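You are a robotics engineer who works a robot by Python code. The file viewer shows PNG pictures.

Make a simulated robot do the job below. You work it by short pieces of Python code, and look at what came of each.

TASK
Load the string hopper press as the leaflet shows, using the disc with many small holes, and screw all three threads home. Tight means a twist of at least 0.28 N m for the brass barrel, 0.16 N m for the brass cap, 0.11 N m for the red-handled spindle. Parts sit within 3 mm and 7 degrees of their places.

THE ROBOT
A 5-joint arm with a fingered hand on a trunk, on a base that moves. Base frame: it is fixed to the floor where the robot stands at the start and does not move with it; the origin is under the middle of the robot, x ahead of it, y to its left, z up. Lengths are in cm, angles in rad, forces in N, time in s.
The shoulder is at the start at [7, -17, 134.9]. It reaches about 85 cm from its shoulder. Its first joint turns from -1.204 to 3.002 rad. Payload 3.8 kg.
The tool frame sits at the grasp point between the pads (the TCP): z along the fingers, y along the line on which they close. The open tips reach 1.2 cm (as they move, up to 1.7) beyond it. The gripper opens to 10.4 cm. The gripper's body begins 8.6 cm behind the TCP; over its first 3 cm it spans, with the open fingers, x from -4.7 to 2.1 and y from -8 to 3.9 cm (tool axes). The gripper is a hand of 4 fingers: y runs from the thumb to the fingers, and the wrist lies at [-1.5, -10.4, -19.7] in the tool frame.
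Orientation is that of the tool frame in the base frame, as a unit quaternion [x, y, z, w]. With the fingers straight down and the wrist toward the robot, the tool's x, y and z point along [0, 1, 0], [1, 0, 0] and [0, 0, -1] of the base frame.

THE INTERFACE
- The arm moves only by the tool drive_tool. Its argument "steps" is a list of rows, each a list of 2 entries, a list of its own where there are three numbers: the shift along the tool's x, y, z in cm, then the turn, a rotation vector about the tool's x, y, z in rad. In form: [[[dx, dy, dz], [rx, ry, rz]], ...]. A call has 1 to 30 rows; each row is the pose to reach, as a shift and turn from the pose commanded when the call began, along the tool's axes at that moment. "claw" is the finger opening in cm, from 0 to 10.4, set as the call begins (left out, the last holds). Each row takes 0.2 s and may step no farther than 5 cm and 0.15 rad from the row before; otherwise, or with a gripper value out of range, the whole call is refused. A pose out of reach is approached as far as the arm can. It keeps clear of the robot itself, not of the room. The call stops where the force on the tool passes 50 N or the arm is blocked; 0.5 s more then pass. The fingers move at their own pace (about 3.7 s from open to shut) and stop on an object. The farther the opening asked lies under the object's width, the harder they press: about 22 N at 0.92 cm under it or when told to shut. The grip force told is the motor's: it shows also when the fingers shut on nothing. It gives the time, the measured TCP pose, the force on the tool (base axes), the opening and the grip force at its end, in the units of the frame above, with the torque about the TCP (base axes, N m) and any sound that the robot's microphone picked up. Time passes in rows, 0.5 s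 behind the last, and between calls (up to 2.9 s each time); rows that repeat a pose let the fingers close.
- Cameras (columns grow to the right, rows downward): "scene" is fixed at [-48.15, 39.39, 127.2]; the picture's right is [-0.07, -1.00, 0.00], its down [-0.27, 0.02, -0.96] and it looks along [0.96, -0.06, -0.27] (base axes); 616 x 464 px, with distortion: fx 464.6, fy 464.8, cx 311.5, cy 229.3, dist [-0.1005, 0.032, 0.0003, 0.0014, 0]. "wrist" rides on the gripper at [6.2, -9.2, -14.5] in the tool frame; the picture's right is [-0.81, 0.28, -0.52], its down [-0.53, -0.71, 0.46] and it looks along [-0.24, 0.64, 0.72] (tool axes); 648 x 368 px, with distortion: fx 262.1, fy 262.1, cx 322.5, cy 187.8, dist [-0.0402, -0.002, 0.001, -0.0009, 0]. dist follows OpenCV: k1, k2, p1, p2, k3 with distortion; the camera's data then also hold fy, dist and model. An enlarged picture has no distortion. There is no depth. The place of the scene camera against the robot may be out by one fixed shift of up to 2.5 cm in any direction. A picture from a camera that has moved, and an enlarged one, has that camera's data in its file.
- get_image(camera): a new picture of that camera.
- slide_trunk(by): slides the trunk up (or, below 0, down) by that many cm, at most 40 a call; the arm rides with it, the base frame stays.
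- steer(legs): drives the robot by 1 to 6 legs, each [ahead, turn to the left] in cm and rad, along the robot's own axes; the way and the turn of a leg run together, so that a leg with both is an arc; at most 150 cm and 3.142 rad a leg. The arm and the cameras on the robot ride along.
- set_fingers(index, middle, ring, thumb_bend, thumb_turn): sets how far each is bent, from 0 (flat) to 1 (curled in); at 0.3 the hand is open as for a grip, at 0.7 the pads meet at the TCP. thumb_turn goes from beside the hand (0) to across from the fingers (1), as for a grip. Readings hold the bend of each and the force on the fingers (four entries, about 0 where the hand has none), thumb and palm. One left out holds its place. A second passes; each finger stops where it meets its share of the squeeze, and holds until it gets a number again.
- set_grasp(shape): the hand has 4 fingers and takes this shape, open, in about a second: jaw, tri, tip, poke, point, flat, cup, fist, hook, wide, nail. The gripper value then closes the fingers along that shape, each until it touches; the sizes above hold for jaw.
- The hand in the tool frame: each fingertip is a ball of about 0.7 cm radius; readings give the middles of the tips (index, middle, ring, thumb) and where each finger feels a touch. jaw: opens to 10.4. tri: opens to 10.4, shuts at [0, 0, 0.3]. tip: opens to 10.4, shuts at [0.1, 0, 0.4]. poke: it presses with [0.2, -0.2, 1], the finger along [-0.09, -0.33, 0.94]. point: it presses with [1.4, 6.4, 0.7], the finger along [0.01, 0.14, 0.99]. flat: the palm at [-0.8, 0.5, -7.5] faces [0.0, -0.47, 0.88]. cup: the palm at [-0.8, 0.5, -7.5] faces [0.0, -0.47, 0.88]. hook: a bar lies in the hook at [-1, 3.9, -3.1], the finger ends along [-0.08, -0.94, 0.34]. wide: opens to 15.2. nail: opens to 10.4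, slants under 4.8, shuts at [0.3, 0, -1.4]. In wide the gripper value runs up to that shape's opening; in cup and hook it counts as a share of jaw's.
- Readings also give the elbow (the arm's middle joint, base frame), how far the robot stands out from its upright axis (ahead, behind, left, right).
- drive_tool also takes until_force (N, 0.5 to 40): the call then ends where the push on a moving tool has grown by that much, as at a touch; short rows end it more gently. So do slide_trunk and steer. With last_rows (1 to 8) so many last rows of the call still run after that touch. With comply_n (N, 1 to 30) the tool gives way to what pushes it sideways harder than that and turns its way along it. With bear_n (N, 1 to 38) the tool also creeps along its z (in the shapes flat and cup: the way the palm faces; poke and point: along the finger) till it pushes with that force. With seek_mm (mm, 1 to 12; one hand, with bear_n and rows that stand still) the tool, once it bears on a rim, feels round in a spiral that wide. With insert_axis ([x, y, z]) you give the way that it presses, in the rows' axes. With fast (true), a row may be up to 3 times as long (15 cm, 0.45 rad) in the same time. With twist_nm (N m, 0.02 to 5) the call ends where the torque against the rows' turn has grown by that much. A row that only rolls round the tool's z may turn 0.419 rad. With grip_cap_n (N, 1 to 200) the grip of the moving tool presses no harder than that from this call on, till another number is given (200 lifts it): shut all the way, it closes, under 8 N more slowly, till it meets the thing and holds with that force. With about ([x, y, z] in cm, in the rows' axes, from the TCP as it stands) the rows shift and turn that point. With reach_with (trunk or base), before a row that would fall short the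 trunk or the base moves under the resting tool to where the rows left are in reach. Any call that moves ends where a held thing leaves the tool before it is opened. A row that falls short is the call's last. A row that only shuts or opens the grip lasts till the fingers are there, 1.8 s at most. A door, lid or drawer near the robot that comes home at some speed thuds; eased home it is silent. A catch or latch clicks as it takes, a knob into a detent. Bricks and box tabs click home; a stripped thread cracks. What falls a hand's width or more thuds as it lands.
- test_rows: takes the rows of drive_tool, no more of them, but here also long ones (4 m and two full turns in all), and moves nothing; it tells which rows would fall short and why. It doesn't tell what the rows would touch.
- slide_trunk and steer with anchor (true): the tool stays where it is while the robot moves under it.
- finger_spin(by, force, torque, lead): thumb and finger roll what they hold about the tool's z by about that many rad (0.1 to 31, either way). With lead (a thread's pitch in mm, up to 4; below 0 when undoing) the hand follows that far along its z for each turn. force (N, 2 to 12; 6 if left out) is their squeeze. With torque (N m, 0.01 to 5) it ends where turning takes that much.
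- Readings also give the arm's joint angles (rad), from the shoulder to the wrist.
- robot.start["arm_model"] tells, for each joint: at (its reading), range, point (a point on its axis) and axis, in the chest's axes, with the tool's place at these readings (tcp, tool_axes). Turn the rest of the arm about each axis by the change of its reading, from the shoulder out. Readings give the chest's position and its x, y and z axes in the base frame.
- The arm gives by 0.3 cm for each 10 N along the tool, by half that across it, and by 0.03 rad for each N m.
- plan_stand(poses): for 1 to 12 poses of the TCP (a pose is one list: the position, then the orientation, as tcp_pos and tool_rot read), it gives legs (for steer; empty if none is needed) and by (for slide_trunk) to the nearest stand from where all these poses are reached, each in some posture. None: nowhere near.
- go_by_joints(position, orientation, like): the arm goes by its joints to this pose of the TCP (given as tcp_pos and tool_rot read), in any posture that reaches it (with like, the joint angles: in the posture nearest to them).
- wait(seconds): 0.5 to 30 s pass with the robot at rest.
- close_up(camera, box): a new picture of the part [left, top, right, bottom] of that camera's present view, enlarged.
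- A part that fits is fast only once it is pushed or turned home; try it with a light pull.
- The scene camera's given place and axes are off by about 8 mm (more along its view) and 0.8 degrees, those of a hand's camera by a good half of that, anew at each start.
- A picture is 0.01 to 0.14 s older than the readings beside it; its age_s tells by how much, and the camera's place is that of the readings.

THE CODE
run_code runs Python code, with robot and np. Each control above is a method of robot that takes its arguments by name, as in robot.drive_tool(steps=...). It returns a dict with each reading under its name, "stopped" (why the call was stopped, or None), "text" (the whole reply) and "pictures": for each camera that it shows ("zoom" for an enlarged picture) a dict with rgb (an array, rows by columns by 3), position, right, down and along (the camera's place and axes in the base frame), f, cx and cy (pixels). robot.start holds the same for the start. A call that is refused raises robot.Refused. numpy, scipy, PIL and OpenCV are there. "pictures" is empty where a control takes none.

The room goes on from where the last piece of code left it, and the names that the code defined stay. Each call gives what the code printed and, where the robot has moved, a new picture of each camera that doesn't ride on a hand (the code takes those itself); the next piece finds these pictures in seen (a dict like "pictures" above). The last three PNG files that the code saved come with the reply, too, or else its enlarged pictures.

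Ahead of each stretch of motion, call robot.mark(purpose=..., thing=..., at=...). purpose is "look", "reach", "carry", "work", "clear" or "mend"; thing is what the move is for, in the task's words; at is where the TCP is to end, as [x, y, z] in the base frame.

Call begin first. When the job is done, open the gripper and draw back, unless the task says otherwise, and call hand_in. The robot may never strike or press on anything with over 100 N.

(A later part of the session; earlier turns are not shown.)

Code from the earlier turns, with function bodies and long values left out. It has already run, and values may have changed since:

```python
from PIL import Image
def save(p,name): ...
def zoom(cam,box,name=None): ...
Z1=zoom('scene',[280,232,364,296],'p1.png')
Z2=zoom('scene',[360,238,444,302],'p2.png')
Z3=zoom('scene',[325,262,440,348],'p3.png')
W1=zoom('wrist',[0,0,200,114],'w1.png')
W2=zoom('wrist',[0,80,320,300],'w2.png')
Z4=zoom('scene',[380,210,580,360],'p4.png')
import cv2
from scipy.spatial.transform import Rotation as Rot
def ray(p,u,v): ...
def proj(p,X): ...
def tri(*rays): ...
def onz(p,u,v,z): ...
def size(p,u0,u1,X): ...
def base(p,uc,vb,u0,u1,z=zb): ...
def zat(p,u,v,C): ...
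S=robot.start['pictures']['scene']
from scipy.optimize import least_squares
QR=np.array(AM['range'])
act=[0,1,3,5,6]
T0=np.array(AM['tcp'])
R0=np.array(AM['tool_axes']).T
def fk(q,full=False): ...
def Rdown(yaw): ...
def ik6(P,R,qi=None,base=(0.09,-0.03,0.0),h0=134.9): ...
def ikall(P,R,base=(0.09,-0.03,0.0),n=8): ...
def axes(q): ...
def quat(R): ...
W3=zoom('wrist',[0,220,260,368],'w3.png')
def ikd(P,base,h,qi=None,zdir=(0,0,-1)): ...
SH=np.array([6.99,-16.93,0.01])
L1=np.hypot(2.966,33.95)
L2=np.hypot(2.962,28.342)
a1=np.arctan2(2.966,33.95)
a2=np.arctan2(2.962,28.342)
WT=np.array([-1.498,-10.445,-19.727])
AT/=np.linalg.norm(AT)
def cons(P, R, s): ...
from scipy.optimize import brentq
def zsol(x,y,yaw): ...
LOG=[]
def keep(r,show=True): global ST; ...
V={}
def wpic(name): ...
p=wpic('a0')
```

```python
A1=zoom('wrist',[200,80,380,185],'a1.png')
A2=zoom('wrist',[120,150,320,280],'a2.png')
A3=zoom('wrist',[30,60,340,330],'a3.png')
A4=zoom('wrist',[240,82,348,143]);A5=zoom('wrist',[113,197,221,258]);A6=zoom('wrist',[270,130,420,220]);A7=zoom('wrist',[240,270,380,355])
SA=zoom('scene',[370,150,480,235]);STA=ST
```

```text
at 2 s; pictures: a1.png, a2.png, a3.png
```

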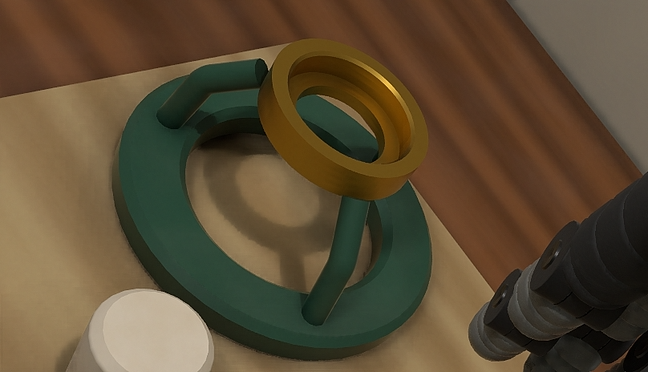

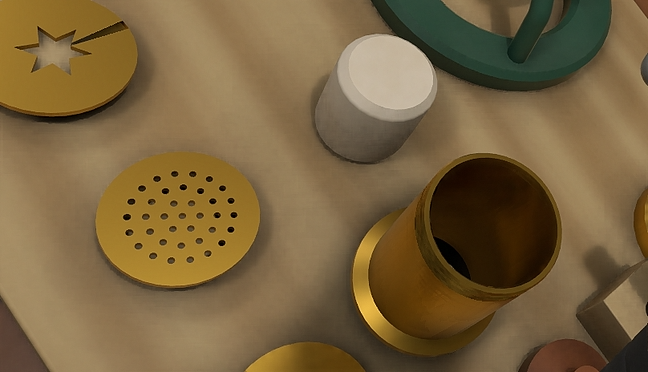

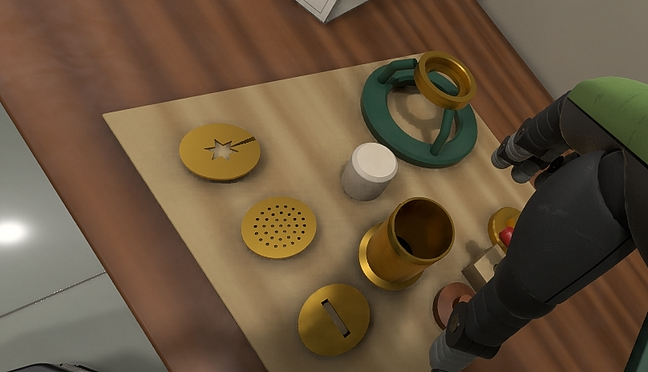

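```python
def pose(r=None):
    r=r or ST
    return np.array(r['tcp_pos'],float),Rot.from_quat(r['tool_rot']).as_matrix()
def tips(r=None):
    r=r or ST;P,R=pose(r);return P+np.array(r['fingertips'])@R.T
def circ(C,r,n=(0,0,1),N=90,a0=0,a1=2*np.pi):
    n=np.array(n,float);n/=np.linalg.norm(n);e=np.cross([0,1,0],n);e/=np.linalg.norm(e);f=np.cross(n,e);t=np.linspace(a0,a1,N)
    return np.array(C)+r*(np.outer(np.cos(t),e)+np.outer(np.sin(t),f))
def draw(p,curves,name,s=2,col=(255,0,255)):
    im=cv2.resize(np.ascontiguousarray(p['rgb']).astype(np.uint8),None,fx=s,fy=s,interpolation=cv2.INTER_CUBIC)
    for c in curves:
        for u,v in (proj(p,c)+0.5)*s-0.5:
            if abs(u)<1e4 and abs(v)<1e4: cv2.circle(im,(int(round(u)),int(round(v))),1,col,-1)
    Image.fromarray(im).save(name)
def balls(p,T,r=0.7): return [circ(t,r,t-p['position'],30) for t in T]
for p,n in ((A6,'t1.png'),(A7,'t2.png'),(SA,'t3.png')): draw(p,balls(p,tips()),n,s=1.5)
```

```text
at 2 s; pictures: t1.png, t2.png, t3.png
```

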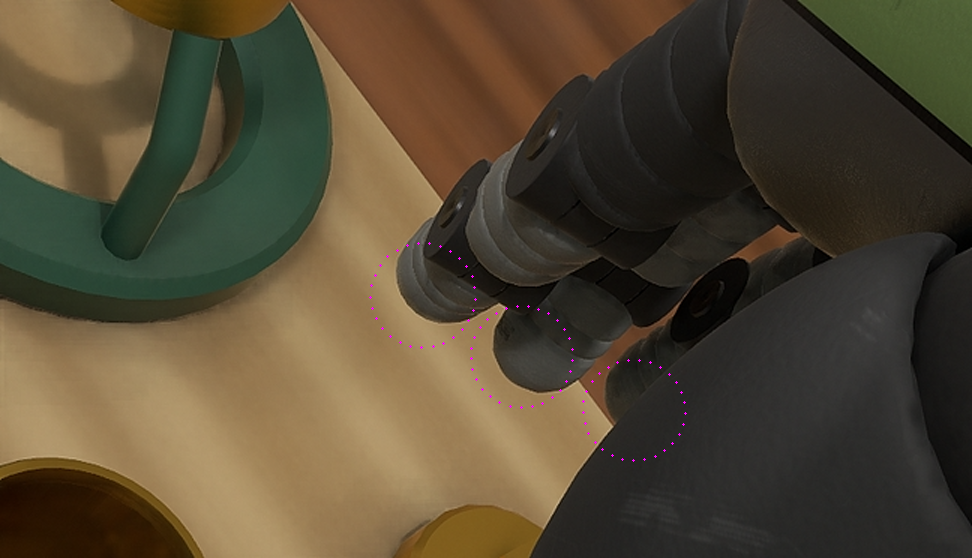

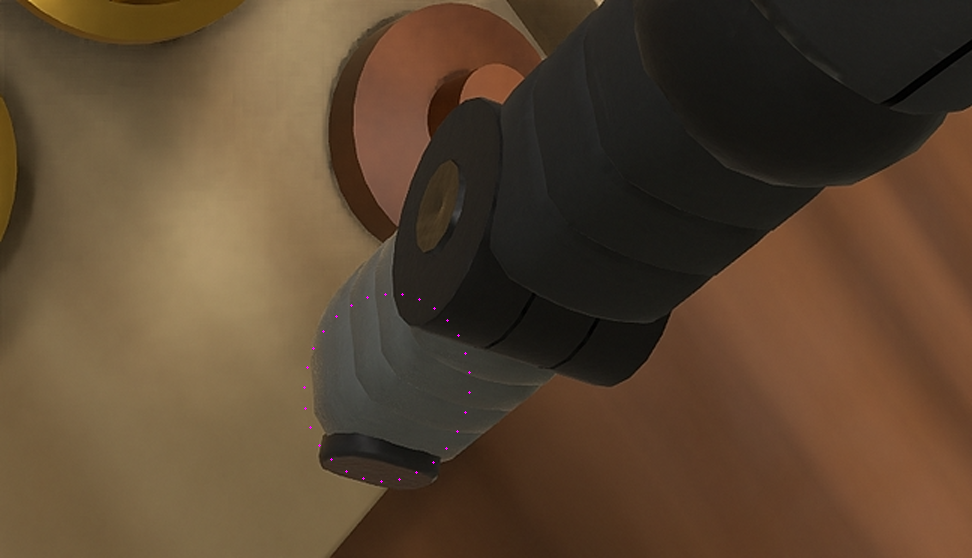

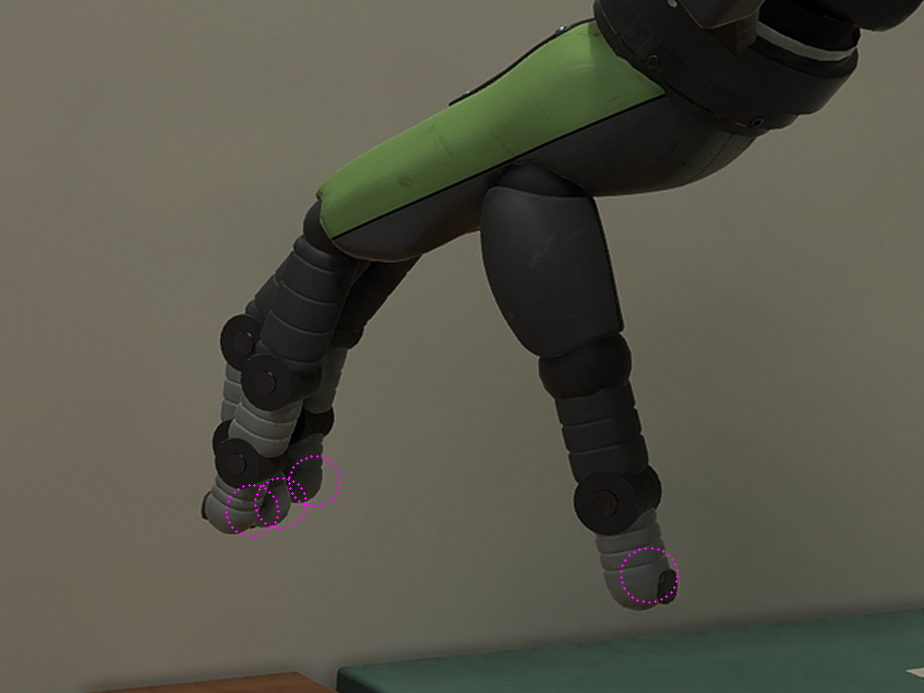

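```python
def chest(r=None):
    r=r or ST
    ax=np.array(r['chest axes']);th=np.arctan2(ax[0,1],ax[0,0])
    return np.array(r['chest position'],float),Rot.from_rotvec([0,0,th]).as_matrix(),th
def fkw(q,full=False):
    c,Rb,th=chest();o=fk(np.array(q,float),True)
    if full: return c+Rb@o[0],Rb@o[1],[c+Rb@x for x in o[2]]
    return c+Rb@o[0],Rb@o[1]
def feas(P,qi=None,zdir=(0,0,-1)):
    c,Rb,th=chest()
    q,y,e=ikd(np.array(P,float),(c[0],c[1],th),c[2],qi,zdir)
    return q,fkw(q)[1],e
print(fkw(ST['joint angles']),pose())
print(tri(ray(A2,181.5,215.5),ray(Z3,299,243)))
qa=np.array(ST['joint angles']);qb,Rb_,e=feas([42,18.3,99]);print(qb,e)
for t in np.linspace(0,1,11):
    P,R,pts=fkw(qa+(qb-qa)*t,True);print(round(t,1),P,R[:,2],'elbow',pts[2],'wrist',pts[3],'cam',P+R@[6.2,-9.2,-14.5])
```

```text
(array([ 47.179,   8.58 , 102.868]), array([[-0.665,  0.747, -0.   ],
       [ 0.747,  0.665, -0.   ],
       [ 0.   , -0.   , -1.   ]])) (array([ 47.15,   8.62, 102.84]), array([[-0.667,  0.745, -0.002],
       [ 0.745,  0.667,  0.001],
       [ 0.002, -0.001, -1.   ]]))
(array([41.317, 18.427, 84.089]), [0.05, 0.05])
[ 0.024 -0.042  0.     2.318  0.    -1.698 -0.069] 3.999999594173184e-06
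0.0 [ 47.179   8.58  102.868] [-0. -0. -1.] elbow [ 47.932  -9.24  148.284] wrist [ 40.379   0.516 122.597] cam [ 36.187   7.091 117.37 ]
0.1 [ 51.724   6.769 105.046] [ 0.154  0.051 -0.987] elbow [ 47.35  -17.468 146.213] wrist [ 41.636  -1.929 123.02 ] cam [ 38.582   5.107 117.61 ]
0.2 [ 55.13    4.181 106.432] [ 0.282  0.055 -0.958] elbow [ 45.501 -24.556 142.269] wrist [ 42.236  -4.045 122.758] cam [ 40.397   3.272 117.175]
0.3 [ 57.225   1.396 106.732] [ 0.369  0.02  -0.929] elbow [ 42.718 -29.873 136.701] wrist [ 42.292  -5.538 121.878] cam [ 41.578   1.846 116.129]
0.4 [ 57.967  -0.903 105.86 ] [ 0.405 -0.035 -0.914] elbow [ 39.343 -32.938 129.961] wrist [ 41.931  -6.168 120.544] cam [ 42.067   1.099 114.607]
0.5 [ 57.438  -2.047 103.99 ] [ 0.39  -0.089 -0.917] elbow [ 35.683 -33.475 122.662] wrist [ 41.274  -5.774 119.001] cam [ 41.822   1.287 112.843]
0.6 [ 55.802  -1.509 101.552] [ 0.333 -0.126 -0.934] elbow [ 31.981 -31.436 115.504] wrist [ 40.416  -4.294 117.552] cam [ 40.841   2.584 111.182]
0.7 [53.267  0.985 99.168] [ 0.25  -0.135 -0.959] elbow [ 28.389 -27.014 109.201] wrist [ 39.422  -1.78  116.521] cam [ 39.172   5.012 110.05 ]
0.8 [50.03   5.397 97.54 ] [ 0.157 -0.114 -0.981] elbow [ 24.966 -20.624 104.398] wrist [ 38.313   1.606 116.218] cam [ 36.904   8.378 109.875]
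0.9 [46.243 11.371 97.322] [ 0.07  -0.068 -0.995] elbow [ 21.689 -12.871 101.599] wrist [ 37.075   5.603 116.897] cam [ 34.165  12.284 110.983]
1.0 [42.  18.3 99. ] [-0. -0. -1.] elbow [ 18.472  -4.488 101.111] wrist [ 35.662   9.87  118.73 ] cam [ 31.108  16.194 113.5  ]
at 2 s; pictures: none, as the robot has not moved
```

```python
Pg=np.array([41.4,18.3,100.]);qb,Rg,e=feas(Pg);print(qb,e)
robot.mark(purpose='reach',thing='disc with many small holes',at=Pg.tolist())
try:
    r=keep(robot.go_by_joints(position=Pg.tolist(),orientation=quat(Rg),like=qb.tolist()))
    p=wpic('b0')
except robot.Refused as ex: print('refused',ex)
```

```text
[ 0.035 -0.056  0.     2.35   0.    -1.742 -0.093] 3.9999995937734e-06
clock: 8.1
tcp_pos: [41.34, 18.3, 100.02]
tool_rot: [0.374, 0.927, -0.002, 0.001]
contact_force: [-0.4, 0.9, 0.1]
torque: [0.01, 0.04, -0.02]
grip_width: 10.39
grasp_force: 0.0
shape: jaw
bend: [0.3, 0.3, 0.3, 0.3, 0.97]
finger forces: [0.1, 0.1, 0.1, 0.0, 0.0, 0.1]
fingertips: [[0.64, 5.73, 0.23], [-1.09, 5.94, 0.35], [-2.82, 5.97, 0.01], [-0.02, -5.93, 0.07]]
joint angles: [0.038, -0.054, 0.0, 2.349, 0.0, -1.745, -0.093]
elbow: [18.63, -3.68, 101.2]
trunk travel left (down, up): [-80.2, 13.8]
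robot x, y, heading: [0.08, 0.1, 0.728]
stands out: [50.8, 27.2, 30.9, 30.9]
chest position: [0.1, -0.01, 134.94]
chest axes: [[0.7471, 0.6647, -0.0001], [-0.6647, 0.7471, 0.0001], [0.0001, -0.0001, 1.0]]
at 8 s; pictures: scene, b0.png
```

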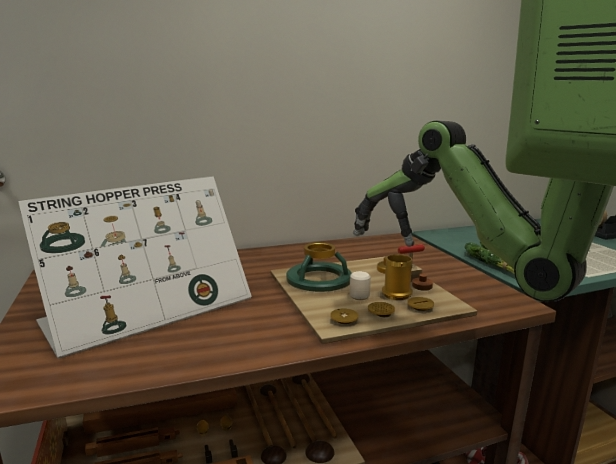

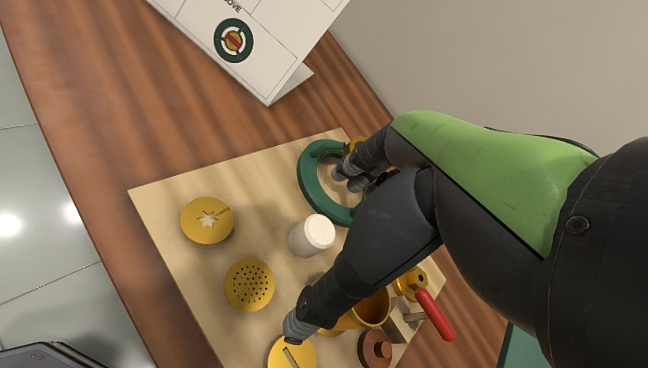

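```python
B1=zoom('wrist',[115,175,345,320],'b1.png')
B2=zoom('wrist',[320,255,480,368],'b2.png')
B3=zoom('wrist',[196,255,304,316])
B4=zoom('wrist',[220,50,380,150],'b4.png')
SB=zoom('scene',[335,175,435,250]);STB=ST
draw(SB,balls(SB,tips()),'t3.png',s=1.5)
```

```text
at 8 s; pictures: b2.png, b4.png, t3.png
```

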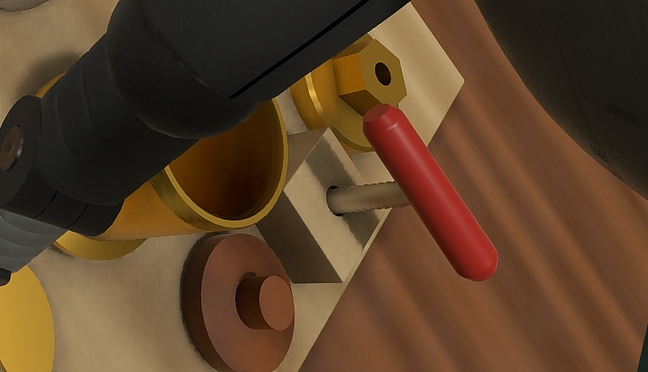

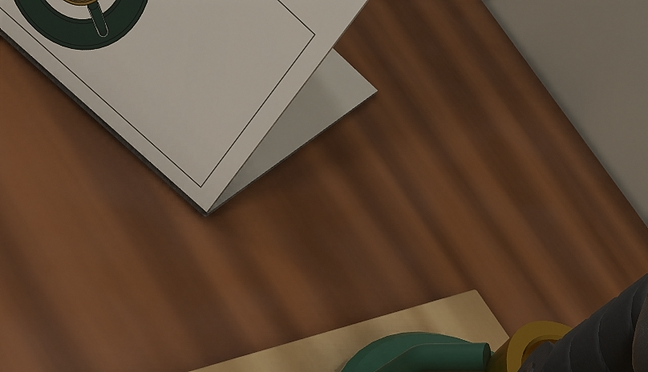

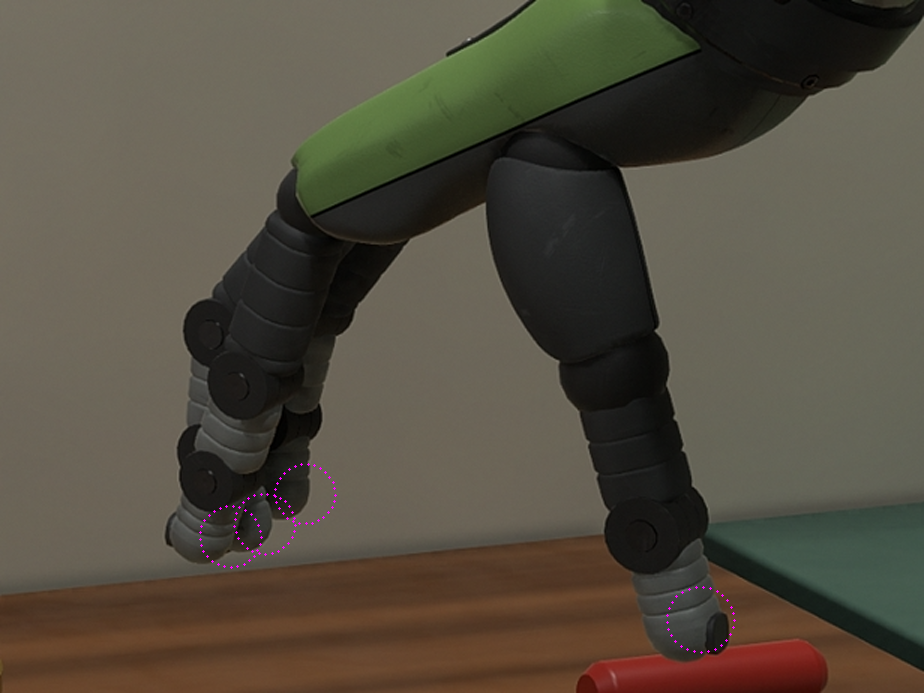

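View /workdir/runs/start0/b1.png

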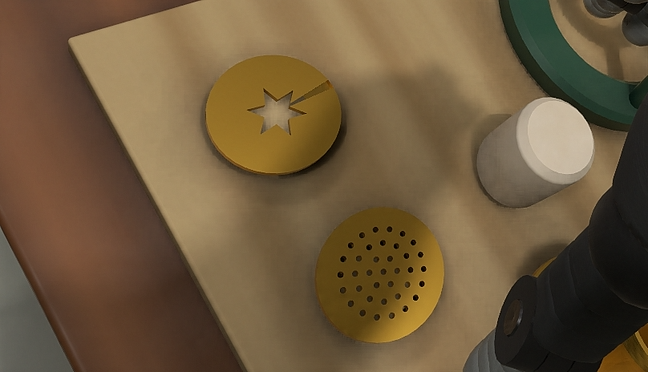

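```python
Z7=zoom('scene',[200,245,340,350],'p7.png')
def adj(p,c,dv=None):
    A=np.stack([p['right'],p['down'],p['along']],1);u,s,vt=np.linalg.svd(A);A=u@vt
    c=np.array(c,float)+(0 if dv is None else dv)
    q=dict(p);q['position']=p['position']+A@c[3:];A=A@Rot.from_rotvec(c[:3]).as_matrix()
    q['right'],q['down'],q['along']=A.T;return q
save(A4,'a4.png');save(B3,'b3.png')
```

```text
at 8 s; pictures: p7.png, a4.png, b3.png
```

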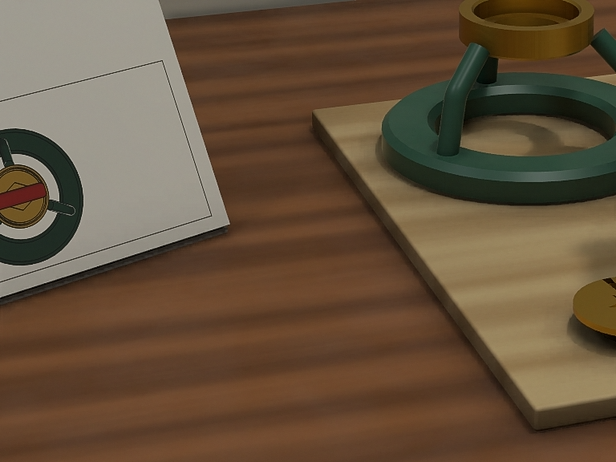

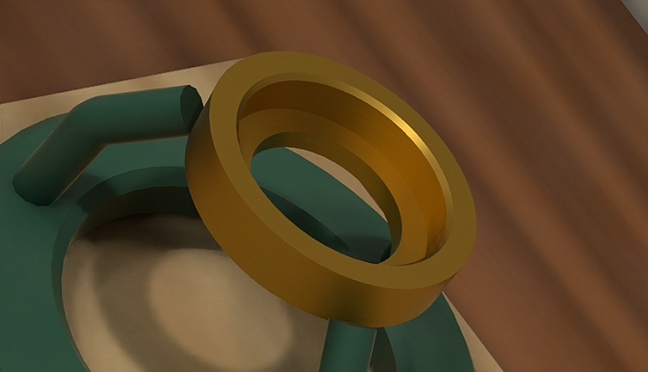

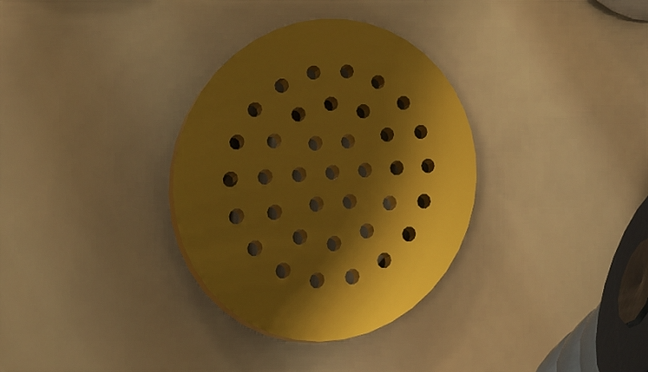

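```python
for p in (Z1,Z2,Z3,Z4,Z7,SA,SB,S): p['cam']='s';p['view']='s'
for p in (W1,W2,W3): p['cam']='w';p['view']='W'
for p in (A1,A2,A3,A4,A5,A6,A7,V['a0']): p['cam']='w';p['view']='A'
for p in (B1,B2,B3,B4,V['b0']): p['cam']='w';p['view']='B'
OBS={'knob':[(Z2,459,267),(W1,337.5,239.5),(B2,276,302)],
'hole':[(W1,398.5,174),(B2,334.5,201)],
'cFR':[(Z4,292,304),(W2,165,193.5)],
'cBR':[(W1,609,122),(B2,464,80)],
'cFL':[(A3,103,114),(B1,68,39),(Z7,535,412)],
'cBL':[(B4,476,290),(Z7,313,110)],
'lf1':[(B4,201,186.5),(Z7,212,215.5)],
'lf2':[(B4,315,35),(Z7,163,60.5)],
'disc':[(A2,181.5,215.5),(B3,332.5,172),(Z3,299,243)],
'dough':[(A2,391,71),(B1,560,135),(Z3,187,66)],
'ring':[(A4,346,166),(Z1,291.5,107)],
'barrel':[(A2,494,218),(Z2,285.5,146.5)],
}
FIX=[(SA,tips(STA)[3],637/1.5,577/1.5,2),(SA,tips(STA)[0],231/1.5,508/1.5,2),(SB,tips(STB)[3],682/1.5,623/1.5,2),(SB,tips(STB)[0],201/1.5,533/1.5,2),
(A6,tips(STA)[0],447/1.5,272/1.5,3),(A6,tips(STA)[1],544/1.5,342/1.5,3),(A7,tips(STA)[3],410/1.5,370/1.5,8)]
def BA(verbose=True):
    global CW,CS,PX,DV
    names=list(OBS);views=sorted({o[0]['view'] for n in names for o in OBS[n]}-{'s'})
    def un(x):
        return x[:6],x[6:12],{v:x[12+6*i:18+6*i] for i,v in enumerate(views)},dict(zip(names,x[12+6*len(views):].reshape(-1,3)))
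    def f(x,pr=False):
        cw,cs,dv,X=un(x);res=[cw[:3]/0.006,cw[3:]/0.35,cs[:3]/0.01,cs[3:]/1.3]
        for v in views: res+=[dv[v][:3]/0.0015,dv[v][3:]/0.04]
        for n in names:
            for p,u,v in OBS[n]:
                q=adj(p,cs) if p['cam']=='s' else adj(p,cw,dv[p['view']])
                e=proj(q,X[n])[0]-[u,v];res.append(e/1.0)
                if pr: print(n,p['view'],e)
        for p,T,u,v,sg in FIX:
            e=proj(adj(p,cs if p['cam']=='s' else cw),T)[0]-[u,v];res.append(e/sg)
            if pr: print('tip',p['view'],e)
        zs=np.array([X[k][2] for k in ('cFR','cBR','cFL','cBL')]);res.append((zs-zs.mean())/0.03)
        return np.concatenate(res)
    x0=np.r_[np.zeros(12+6*len(views)),np.concatenate([tri(*[ray(*o) for o in OBS[n]])[0] for n in names])]
    s=least_squares(f,x0,loss='soft_l1',x_scale='jac');CW,CS,DV,PX=un(s.x)
    sd=un(np.sqrt(np.diag(np.linalg.inv(s.jac.T@s.jac))))
    if verbose: f(s.x,True)
    print('CW',CW,sd[0]);print('CS',CS,sd[1])
    for n in names: print(n,PX[n],sd[3][n])
BA()
```

```text
knob s [ 0.133 -0.255]
knob W [0.029 0.223]
knob B [-0.183 -0.222]
hole W [-0.115  0.202]
hole B [ 0.185 -0.096]
cFR s [0.456 0.405]
cFR W [-0.073 -0.622]
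cBR W [ 0.136 -0.098]
cBR B [-0.185  0.039]
cFL A [-1.094  0.38 ]
cFL B [ 0.417 -0.019]
cFL s [-0.144 -0.151]
cBL B [ 0.118 -0.097]
cBL s [0.043 0.253]
lf1 B [-0.081  0.166]
lf1 s [-0.121 -0.171]
lf2 B [ 0.034 -0.052]
lf2 s [0.034 0.071]
disc A [0.602 0.198]
disc B [-0.353  0.028]
disc s [-0.187 -0.306]
dough A [-0.262 -0.151]
dough B [0.336 1.083]
dough s [-0.563 -0.093]
ring A [ 0.15 -0.34]
ring s [0.283 0.433]
barrel A [-0.103  1.083]
barrel s [-0.619 -0.295]
tip s [ 0.221 -0.642]
tip s [ 1.281 -0.216]
tip s [0.373 0.665]
tip s [1.405 2.034]
tip A [-0.373  0.391]
tip A [ 0.34  -4.227]
tip A [  2.36  -12.909]
CW [ 0.    -0.004 -0.007 -0.234  0.303  0.048] [0.003 0.003 0.002 0.081 0.089 0.108]
CS [-0.005  0.011 -0.004 -0.279 -0.388  1.912] [0.003 0.004 0.002 0.366 0.26  0.349]
knob [54.191  4.843 86.27 ] [0.168 0.086 0.126]
hole [59.549  6.501 86.2  ] [0.192 0.099 0.134]
cFR [40.568 -3.227 83.147] [0.143 0.092 0.12 ]
cBR [77.06   6.693 83.148] [0.287 0.148 0.12 ]
cFL [31.098 31.379 83.144] [0.138 0.088 0.118]
cBL [67.604 41.193 83.148] [0.291 0.191 0.123]
lf1 [52.32  46.372 83.262] [0.217 0.176 0.143]
lf2 [55.789 48.911 90.703] [0.218 0.182 0.121]
disc [40.882 17.887 84.581] [0.118 0.057 0.112]
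dough [49.617 20.956 88.662] [0.133 0.073 0.102]
ring [60.583 29.054 91.678] [0.177 0.114 0.103]
barrel [49.611 12.287 92.29 ] [0.118 0.06  0.087]
at 8 s; pictures: none, as the robot has not moved
```

```python
from scipy.ndimage import map_coordinates,gaussian_filter
def cal(p):
    if np.linalg.norm(p['position']-S['position'])<0.1: return adj(p,CS)
    return adj(p,CW,DV.get(p.get('view')))
def edges(q,pts,w=5,thr=2.0):
    uv=proj(q,pts);t=np.gradient(uv,axis=0);n=np.stack([-t[:,1],t[:,0]],1);n/=np.linalg.norm(n,axis=1)[:,None]
    im=gaussian_filter(q['rgb'].astype(float),(0.8,0.8,0));s=np.arange(-w-1,w+1.01,0.25);out=[]
    H,Wd=im.shape[:2]
    for a,b in zip(uv,n):
        if not(w+2<a[0]<Wd-w-3 and w+2<a[1]<H-w-3): continue
        xy=a+s[:,None]*b;pr=np.stack([map_coordinates(im[...,c],[xy[:,1],xy[:,0]],order=1) for c in range(3)],1)
        g=np.linalg.norm(pr[4:]-pr[:-4],axis=1);k=g.argmax()
        if g[k]>thr and 0<k<len(g)-1: out.append(a+s[k+2]*b)
    return np.array(out).reshape(-1,2)
def arc(q,C,which):
    d=q['position']-np.array(C);a=np.arctan2(d[1],d[0])
    if which=='all': return 0,2*np.pi
    if which=='near': return a-1.4,a+1.4
    if which=='far': return a+np.pi-1.4,a+np.pi+1.4
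    return a+which[0],a+which[1]
def cdist(q,C,r,E,n=(0,0,1)):
    uv=proj(q,circ(C,r,n,N=361));D=np.linalg.norm(E[:,None]-uv[None,:-1],axis=2);k=D.argmin(1)
    t=uv[k+1]-uv[(k-1)%360];t/=np.linalg.norm(t,axis=1)[:,None];d=E-uv[k]
    return d[:,0]*t[:,1]-d[:,1]*t[:,0]
def fitc(views,C,r,free='xyzr',ws=(6,3,2),n=(0,0,1),pr=True):
    x=np.r_[C,r].astype(float);idx=['xyzr'.index(c) for c in free];qs=[(cal(p),w) for p,w in views]
    for w in ws:
        Es=[edges(q,circ(x[:3],x[3],n,70,*arc(q,x[:3],wh)),w) for q,wh in qs]
        def f(y):
            z=x.copy();z[idx]=y
            return np.concatenate([cdist(q,z[:3],z[3],E,n) for (q,_),E in zip(qs,Es) if len(E)])
        s=least_squares(f,x[idx],loss='cauchy',f_scale=0.7,diff_step=1e-5);x[idx]=s.x
    if pr: print('fit',x,'med',np.median(np.abs(s.fun)).round(2),[len(E) for E in Es])
    return x
rg=fitc([(A4,'all'),(Z1,'all')],PX['ring'],3.8)
c=rg[:3]
r1=fitc([(A4,'near'),(Z1,'near')],c,3.1,'r')
r2=fitc([(A4,(2.2,4.1)),(Z1,(2.2,4.1))],c-[0,0,.15],2.95,'zr',ws=(3,2))
dc=fitc([(B3,'far'),(A5,'far'),(Z3,'all')],PX['disc'],2.85)
br=fitc([(A2,'far'),(Z2,'far')],PX['barrel'],2.9)
bi=fitc([(A2,'all'),(Z2,'all')],PX['barrel'],2.6,ws=(3,2))
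cv=[circ(c,rg[3]),circ(c,r1[3]),circ(r2[:3],r2[3]),circ(c-[0,0,1.2],r2[3]),circ(c-[0,0,1.2],2.4),circ(c-[0,0,1.6],rg[3])]
draw(cal(A4),cv,'f1.png');draw(cal(Z1),cv,'f2.png')
cv=[circ(dc[:3],dc[3]),circ(dc[:3]-[0,0,.3],dc[3])]
Z8=zoom('scene',[345,280,425,340]);draw(cal(Z8),cv,'f3.png')
```

```text
fit [60.684 29.063 91.631  3.789] med 0.25 [70, 70]
fit [60.684 29.063 91.631  3.088] med 0.25 [68, 67]
fit [60.684 29.063 91.483  2.94 ] med 0.25 [70, 70]
fit [40.884 17.887 84.612  2.836] med 0.25 [70, 70, 68]
fit [49.682 12.23  92.206  2.883] med 0.25 [70, 59]
fit [49.691 12.245 92.278  2.636] med 0.26 [70, 67]
at 8 s; pictures: f1.png, f2.png, f3.png
```

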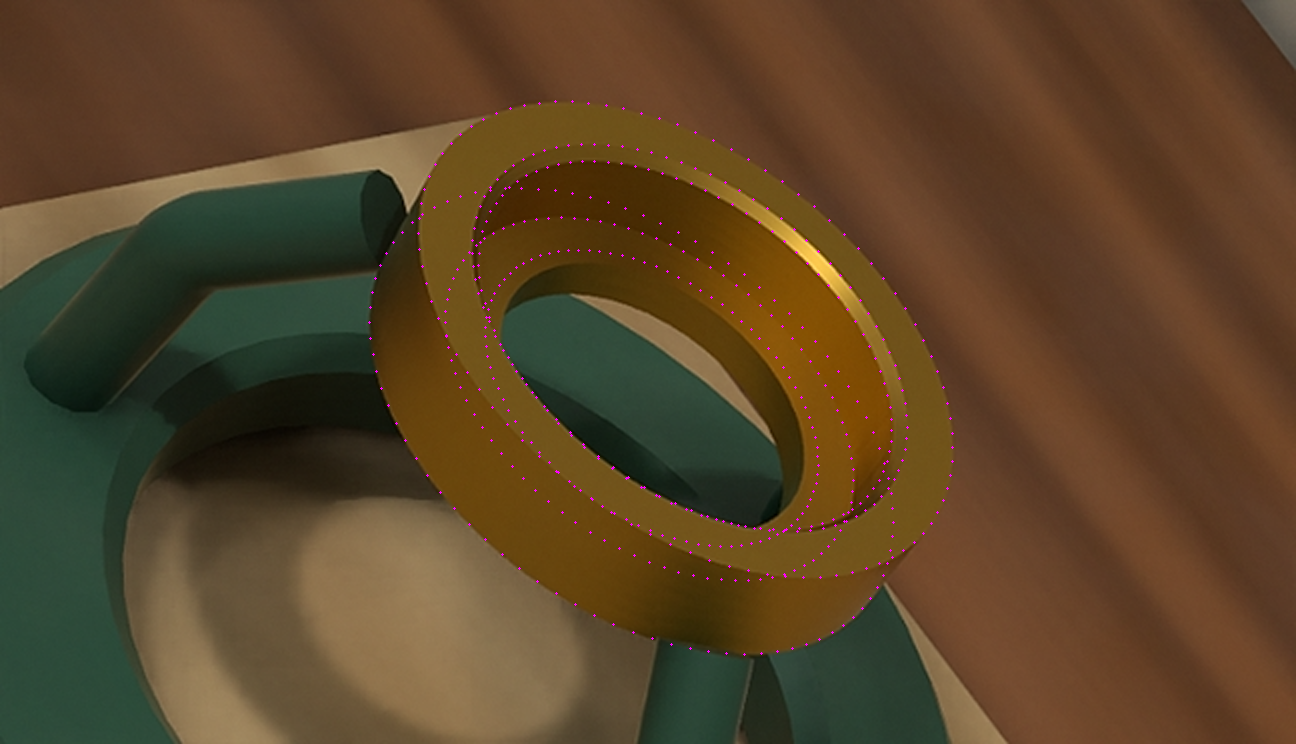

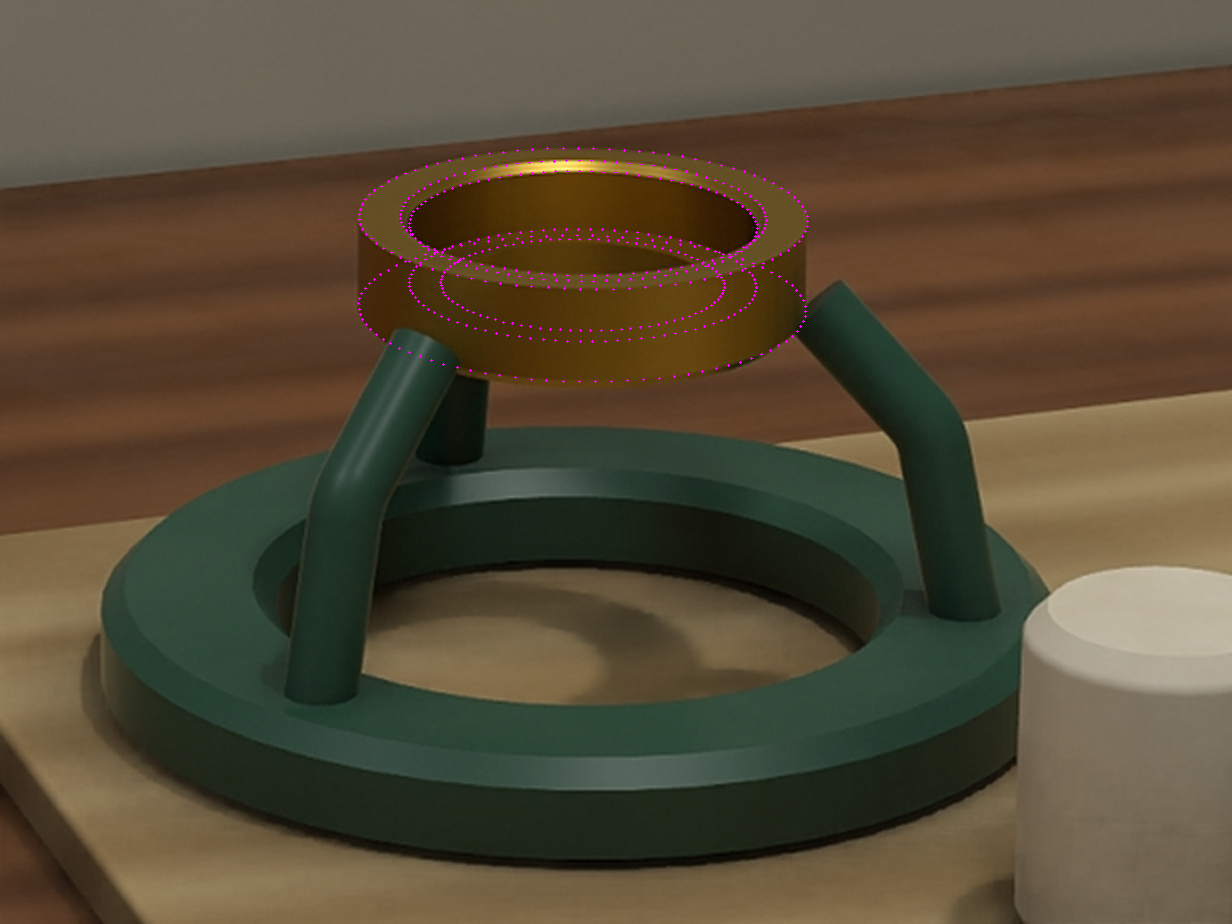

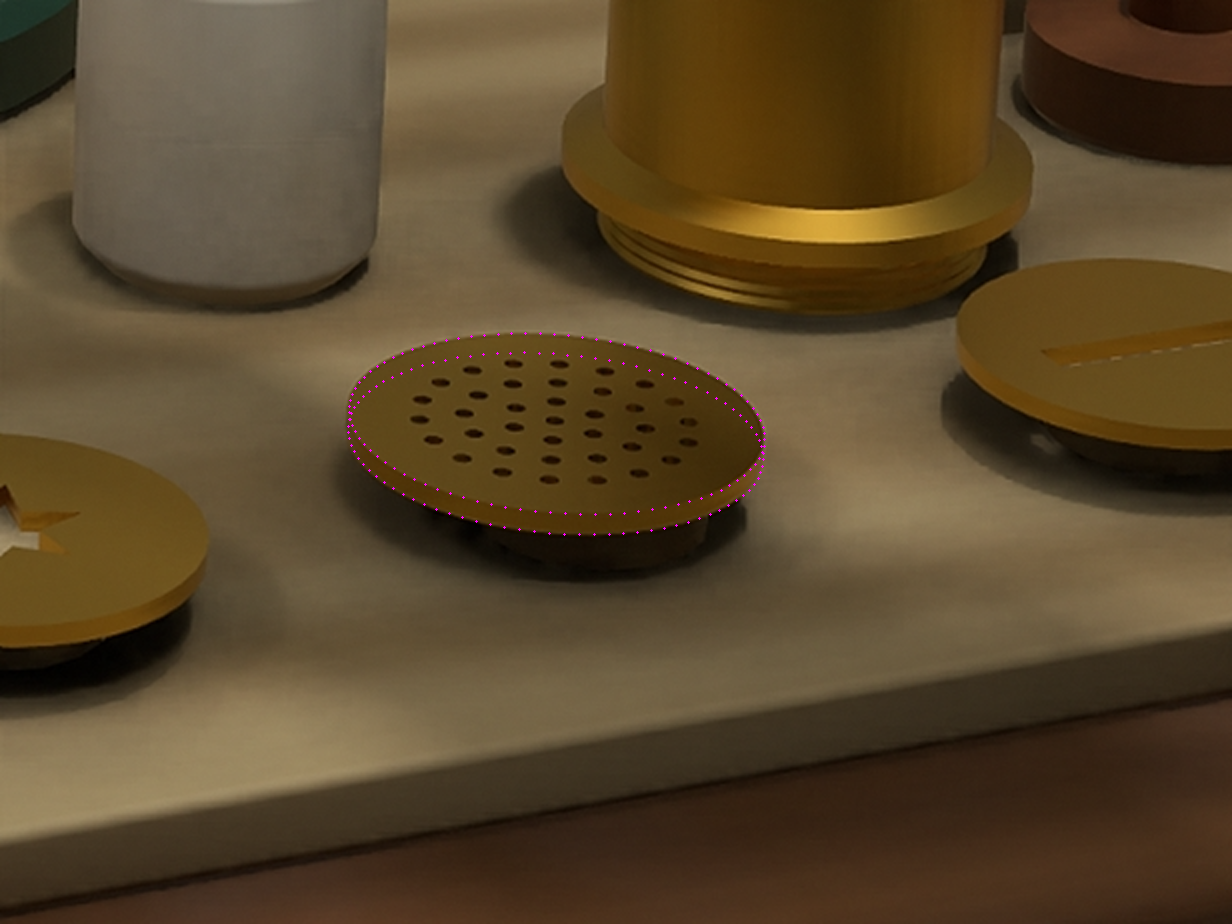

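```python
RING=rg[:3].copy();DISC=dc[:3].copy()
robot.mark(purpose='reach',thing='disc with many small holes',at=[40.9,17.9,84.9])
r=keep(robot.set_grasp(shape='tri'))
p=wpic('c0');zoom('scene',[335,175,435,250],'c1.png')
```

```text
clock: 9.0
tcp_pos: [41.31, 18.28, 100.0]
tool_rot: [0.375, 0.927, -0.001, 0.001]
contact_force: [0.2, 0.1, 0.4]
torque: [-0.04, 0.02, -0.02]
grip_width: 10.22
grasp_force: 0.0
shape: tri
bend: [0.31, 0.3, 0.92, 0.3, 0.97]
finger forces: [0.1, 0.0, 0.1, 0.1, 0.1, 0.0]
fingertips: [[0.86, 5.83, 0.3], [-0.94, 5.92, 0.36], [-2.5, -0.7, -5.18], [-0.02, -5.93, 0.07]]
joint angles: [0.038, -0.054, 0.0, 2.349, 0.0, -1.745, -0.093]
elbow: [18.63, -3.68, 101.2]
trunk travel left (down, up): [-80.2, 13.8]
robot x, y, heading: [0.08, 0.1, 0.728]
stands out: [50.8, 27.2, 30.9, 30.9]
chest position: [0.09, -0.01, 134.94]
chest axes: [[0.7471, 0.6647, 0.0], [-0.6647, 0.7471, 0.0001], [0.0001, -0.0001, 1.0]]
at 9 s; pictures: scene, c0.png, c1.png
```

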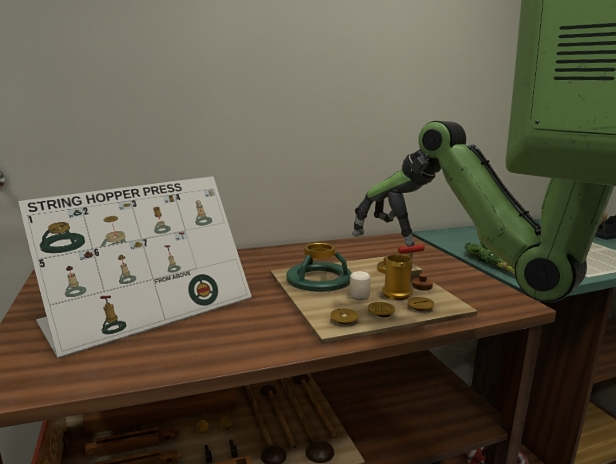

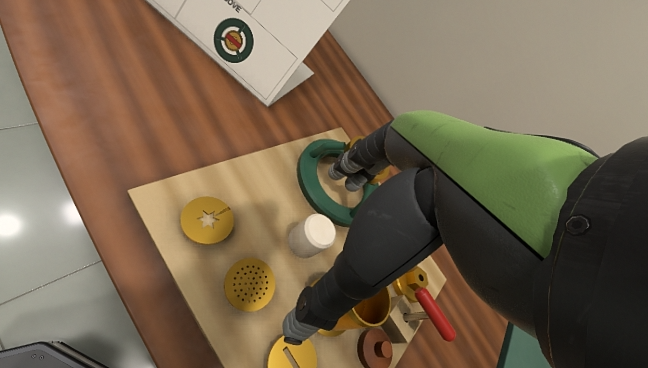

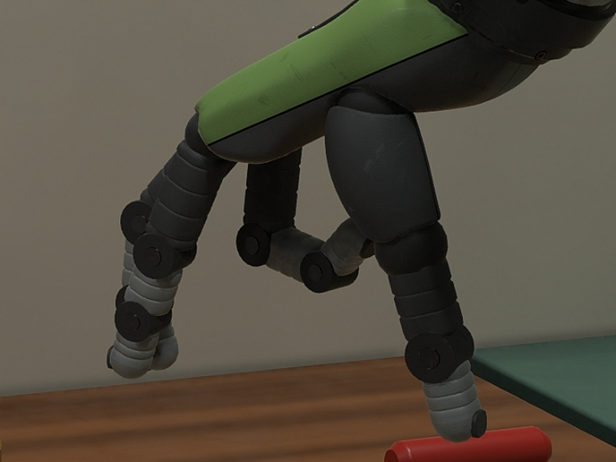

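```python
def prof(n): 
    t=np.arange(1,n+1)/n; return 0.5*t+0.5*(3*t*t-2*t**3)
def path(wps,step=2.5,n=None,rnd=3.0,P0=None):
    P=[pose()[0] if P0 is None else np.array(P0,float)]+[np.array(w,float) for w in wps];D=[P[0]]
    for i in range(1,len(P)-1):
        a=P[i-1]-P[i];b=P[i+1]-P[i];la,lb=np.linalg.norm(a),np.linalg.norm(b)
        A=P[i]+a/la*min(rnd,la/2);B=P[i]+b/lb*min(rnd,lb/2)
        D+=[(1-t)**2*A+2*t*(1-t)*P[i]+t*t*B for t in np.linspace(0,1,12)]
    D=np.array(D+[P[-1]]);s=np.r_[0,np.cumsum(np.linalg.norm(np.diff(D,axis=0),axis=1)+1e-9)]
    n=n or int(min(30,max(1,np.ceil(s[-1]/step))))
    return np.stack([np.interp(prof(n)*s[-1],s,D[:,k]) for k in range(3)],1)
def rows_for(pts,zdir=(0,0,-1)):
    P0,Rc=pose();q=np.array(ST['joint angles']);rows=[];qs=[]
    z1=np.array(zdir,float);z1/=np.linalg.norm(z1)
    for i,P in enumerate(pts):
        t=(i+1)/len(pts);z=Rc[:,2]*(1-t)+z1*t;z/=np.linalg.norm(z)
        q,R,e=feas(P,q,z);assert e<0.05,(P,e,q);qs.append(q)
        rows.append([(Rc.T@(P-P0)).tolist(),Rot.from_matrix(Rc.T@R).as_rotvec().tolist()])
    return rows,np.array(qs)
def brief(r=None):
    r=r or ST;P,R=pose(r)
    print('t',r['clock'],'stopped',r['stopped'],'P',P,'z',R[:,2],'yaw',round(np.arctan2(R[1,1],R[0,1]),3),'F',r['contact_force'],'T',r['torque'])
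    skip=('clock','tcp_pos','tool_rot','contact_force','torque:','elbow','trunk travel','robot x','stands out','chest')
    print(' | '.join(l for l in r['text'].split('\n') if not l.startswith(skip)))
def move(wps,step=2.5,n=None,rnd=3.0,zdir=(0,0,-1),hold=0,**kw):
    rows,qs=rows_for(path(wps,step,n,rnd),zdir);rows+=[rows[-1]]*hold
    t=robot.test_rows(steps=rows)['text']
    if not t.startswith('every row'): print(t);raise RuntimeError('short')
    r=keep(robot.drive_tool(steps=rows,**kw),False);brief();return r
r=move([[40.88,17.89,85.6]],step=1.7,claw=7.0)
print(tips())
C1=zoom('wrist',[230,180,410,320],'c1.png');C2=zoom('scene',[345,272,425,332],'c2.png');STC=ST
```

```text
t 11.2 stopped None P [40.95 17.83 85.64] z [ 0.  0. -1.] yaw 0.776 F [-0.3, -0.4, 0.5] T [-0.01, 0.01, 0.01]
grip_width: 6.98 | grasp_force: 0.1 | shape: tri | bend: [0.43, 0.43, 0.95, 0.43, 0.99] | finger forces: [0.0, 0.0, 0.1, 0.0, 0.0, 0.0] | fingertips: [[0.9, 4.2, 0.46], [-0.81, 4.2, 0.39], [-2.42, -0.75, -5.52], [0.02, -4.3, 0.36]] | joint angles: [-0.176, -0.042, 0.0, 2.005, 0.0, -1.185, -0.07] | joints allow a turn about the tool's z of: [0.0, 0.0]
[[43.317 21.414 85.18 ]
 [44.515 20.194 85.25 ]
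 [42.11  15.577 91.16 ]
 [37.867 14.832 85.28 ]]
at 11 s; pictures: scene, c1.png, c2.png
```

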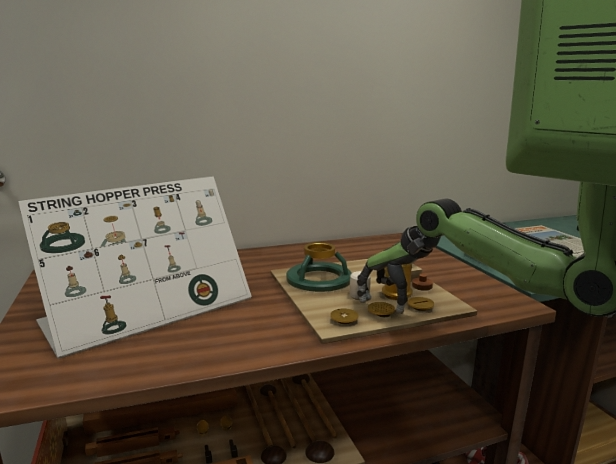

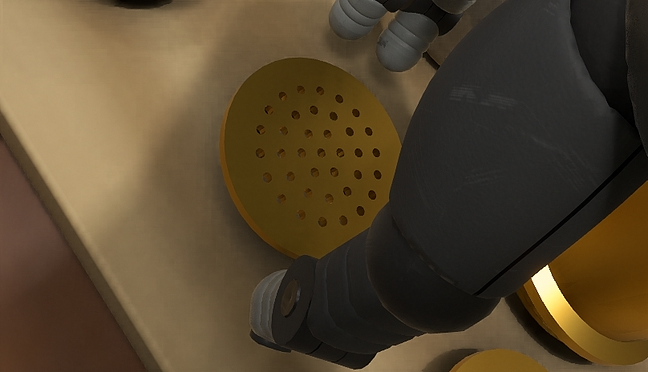

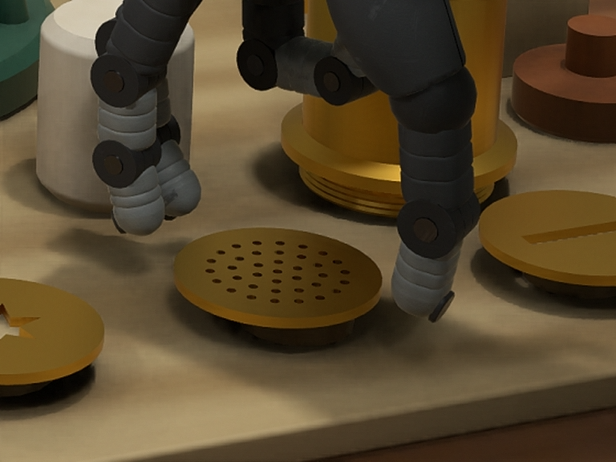

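```python
def tag(v,*ps):
    for p in ps: p['cam']='s' if v=='s' else 'w';p['view']=v
tag('C',C1);tag('s',C2)
OBS['disc'].append((C1,321,152.5))
T=tips(STC)
FIX+= [(C2,T[0],138,210,1.5),(C2,T[1],177,191,1.5),(C2,T[3],419,290,1.5),(C1,T[0],352,17,1.5),(C1,T[1],398,50,1.5)]
BA(False)
draw(cal(C2),balls(cal(C2),T,0.68),'f1.png');draw(cal(C1),balls(cal(C1),T,0.68),'f2.png')
dc=fitc([(B3,'far'),(A5,'far'),(Z3,'all'),(C1,(2.4,4.5))],PX['disc'],2.85)
rg=fitc([(A4,'all'),(Z1,'all')],PX['ring'],3.8)
RING=rg[:3].copy();DISC=dc[:3].copy()
```

```text
CW [ 0.002 -0.001 -0.009 -0.405  0.293  0.094] [0.003 0.003 0.002 0.081 0.075 0.105]
CS [-0.006  0.007 -0.005 -0.063 -0.503  1.359] [0.003 0.004 0.002 0.37  0.258 0.238]
knob [54.295  4.899 86.101] [0.154 0.084 0.098]
hole [59.679  6.574 86.035] [0.177 0.098 0.112]
cFR [40.64  -3.239 82.973] [0.134 0.089 0.088]
cBR [77.321  6.799 82.975] [0.26  0.148 0.089]
cFL [31.071 31.482 82.966] [0.126 0.061 0.084]
cBL [67.769 41.488 82.964] [0.24  0.141 0.09 ]
lf1 [52.39  46.653 83.054] [0.19  0.117 0.114]
lf2 [55.854 49.212 90.548] [0.193 0.127 0.102]
disc [40.891 17.97  84.442] [0.108 0.039 0.088]
dough [49.632 21.076 88.536] [0.121 0.056 0.079]
ring [60.643 29.254 91.549] [0.155 0.088 0.085]
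barrel [49.604 12.377 92.196] [0.113 0.057 0.07 ]
fit [40.894 17.977 84.456  2.847] med 0.24 [70, 70, 68, 59]
fit [60.741 29.259 91.503  3.809] med 0.26 [69, 70]
at 11 s; pictures: f1.png, f2.png
```

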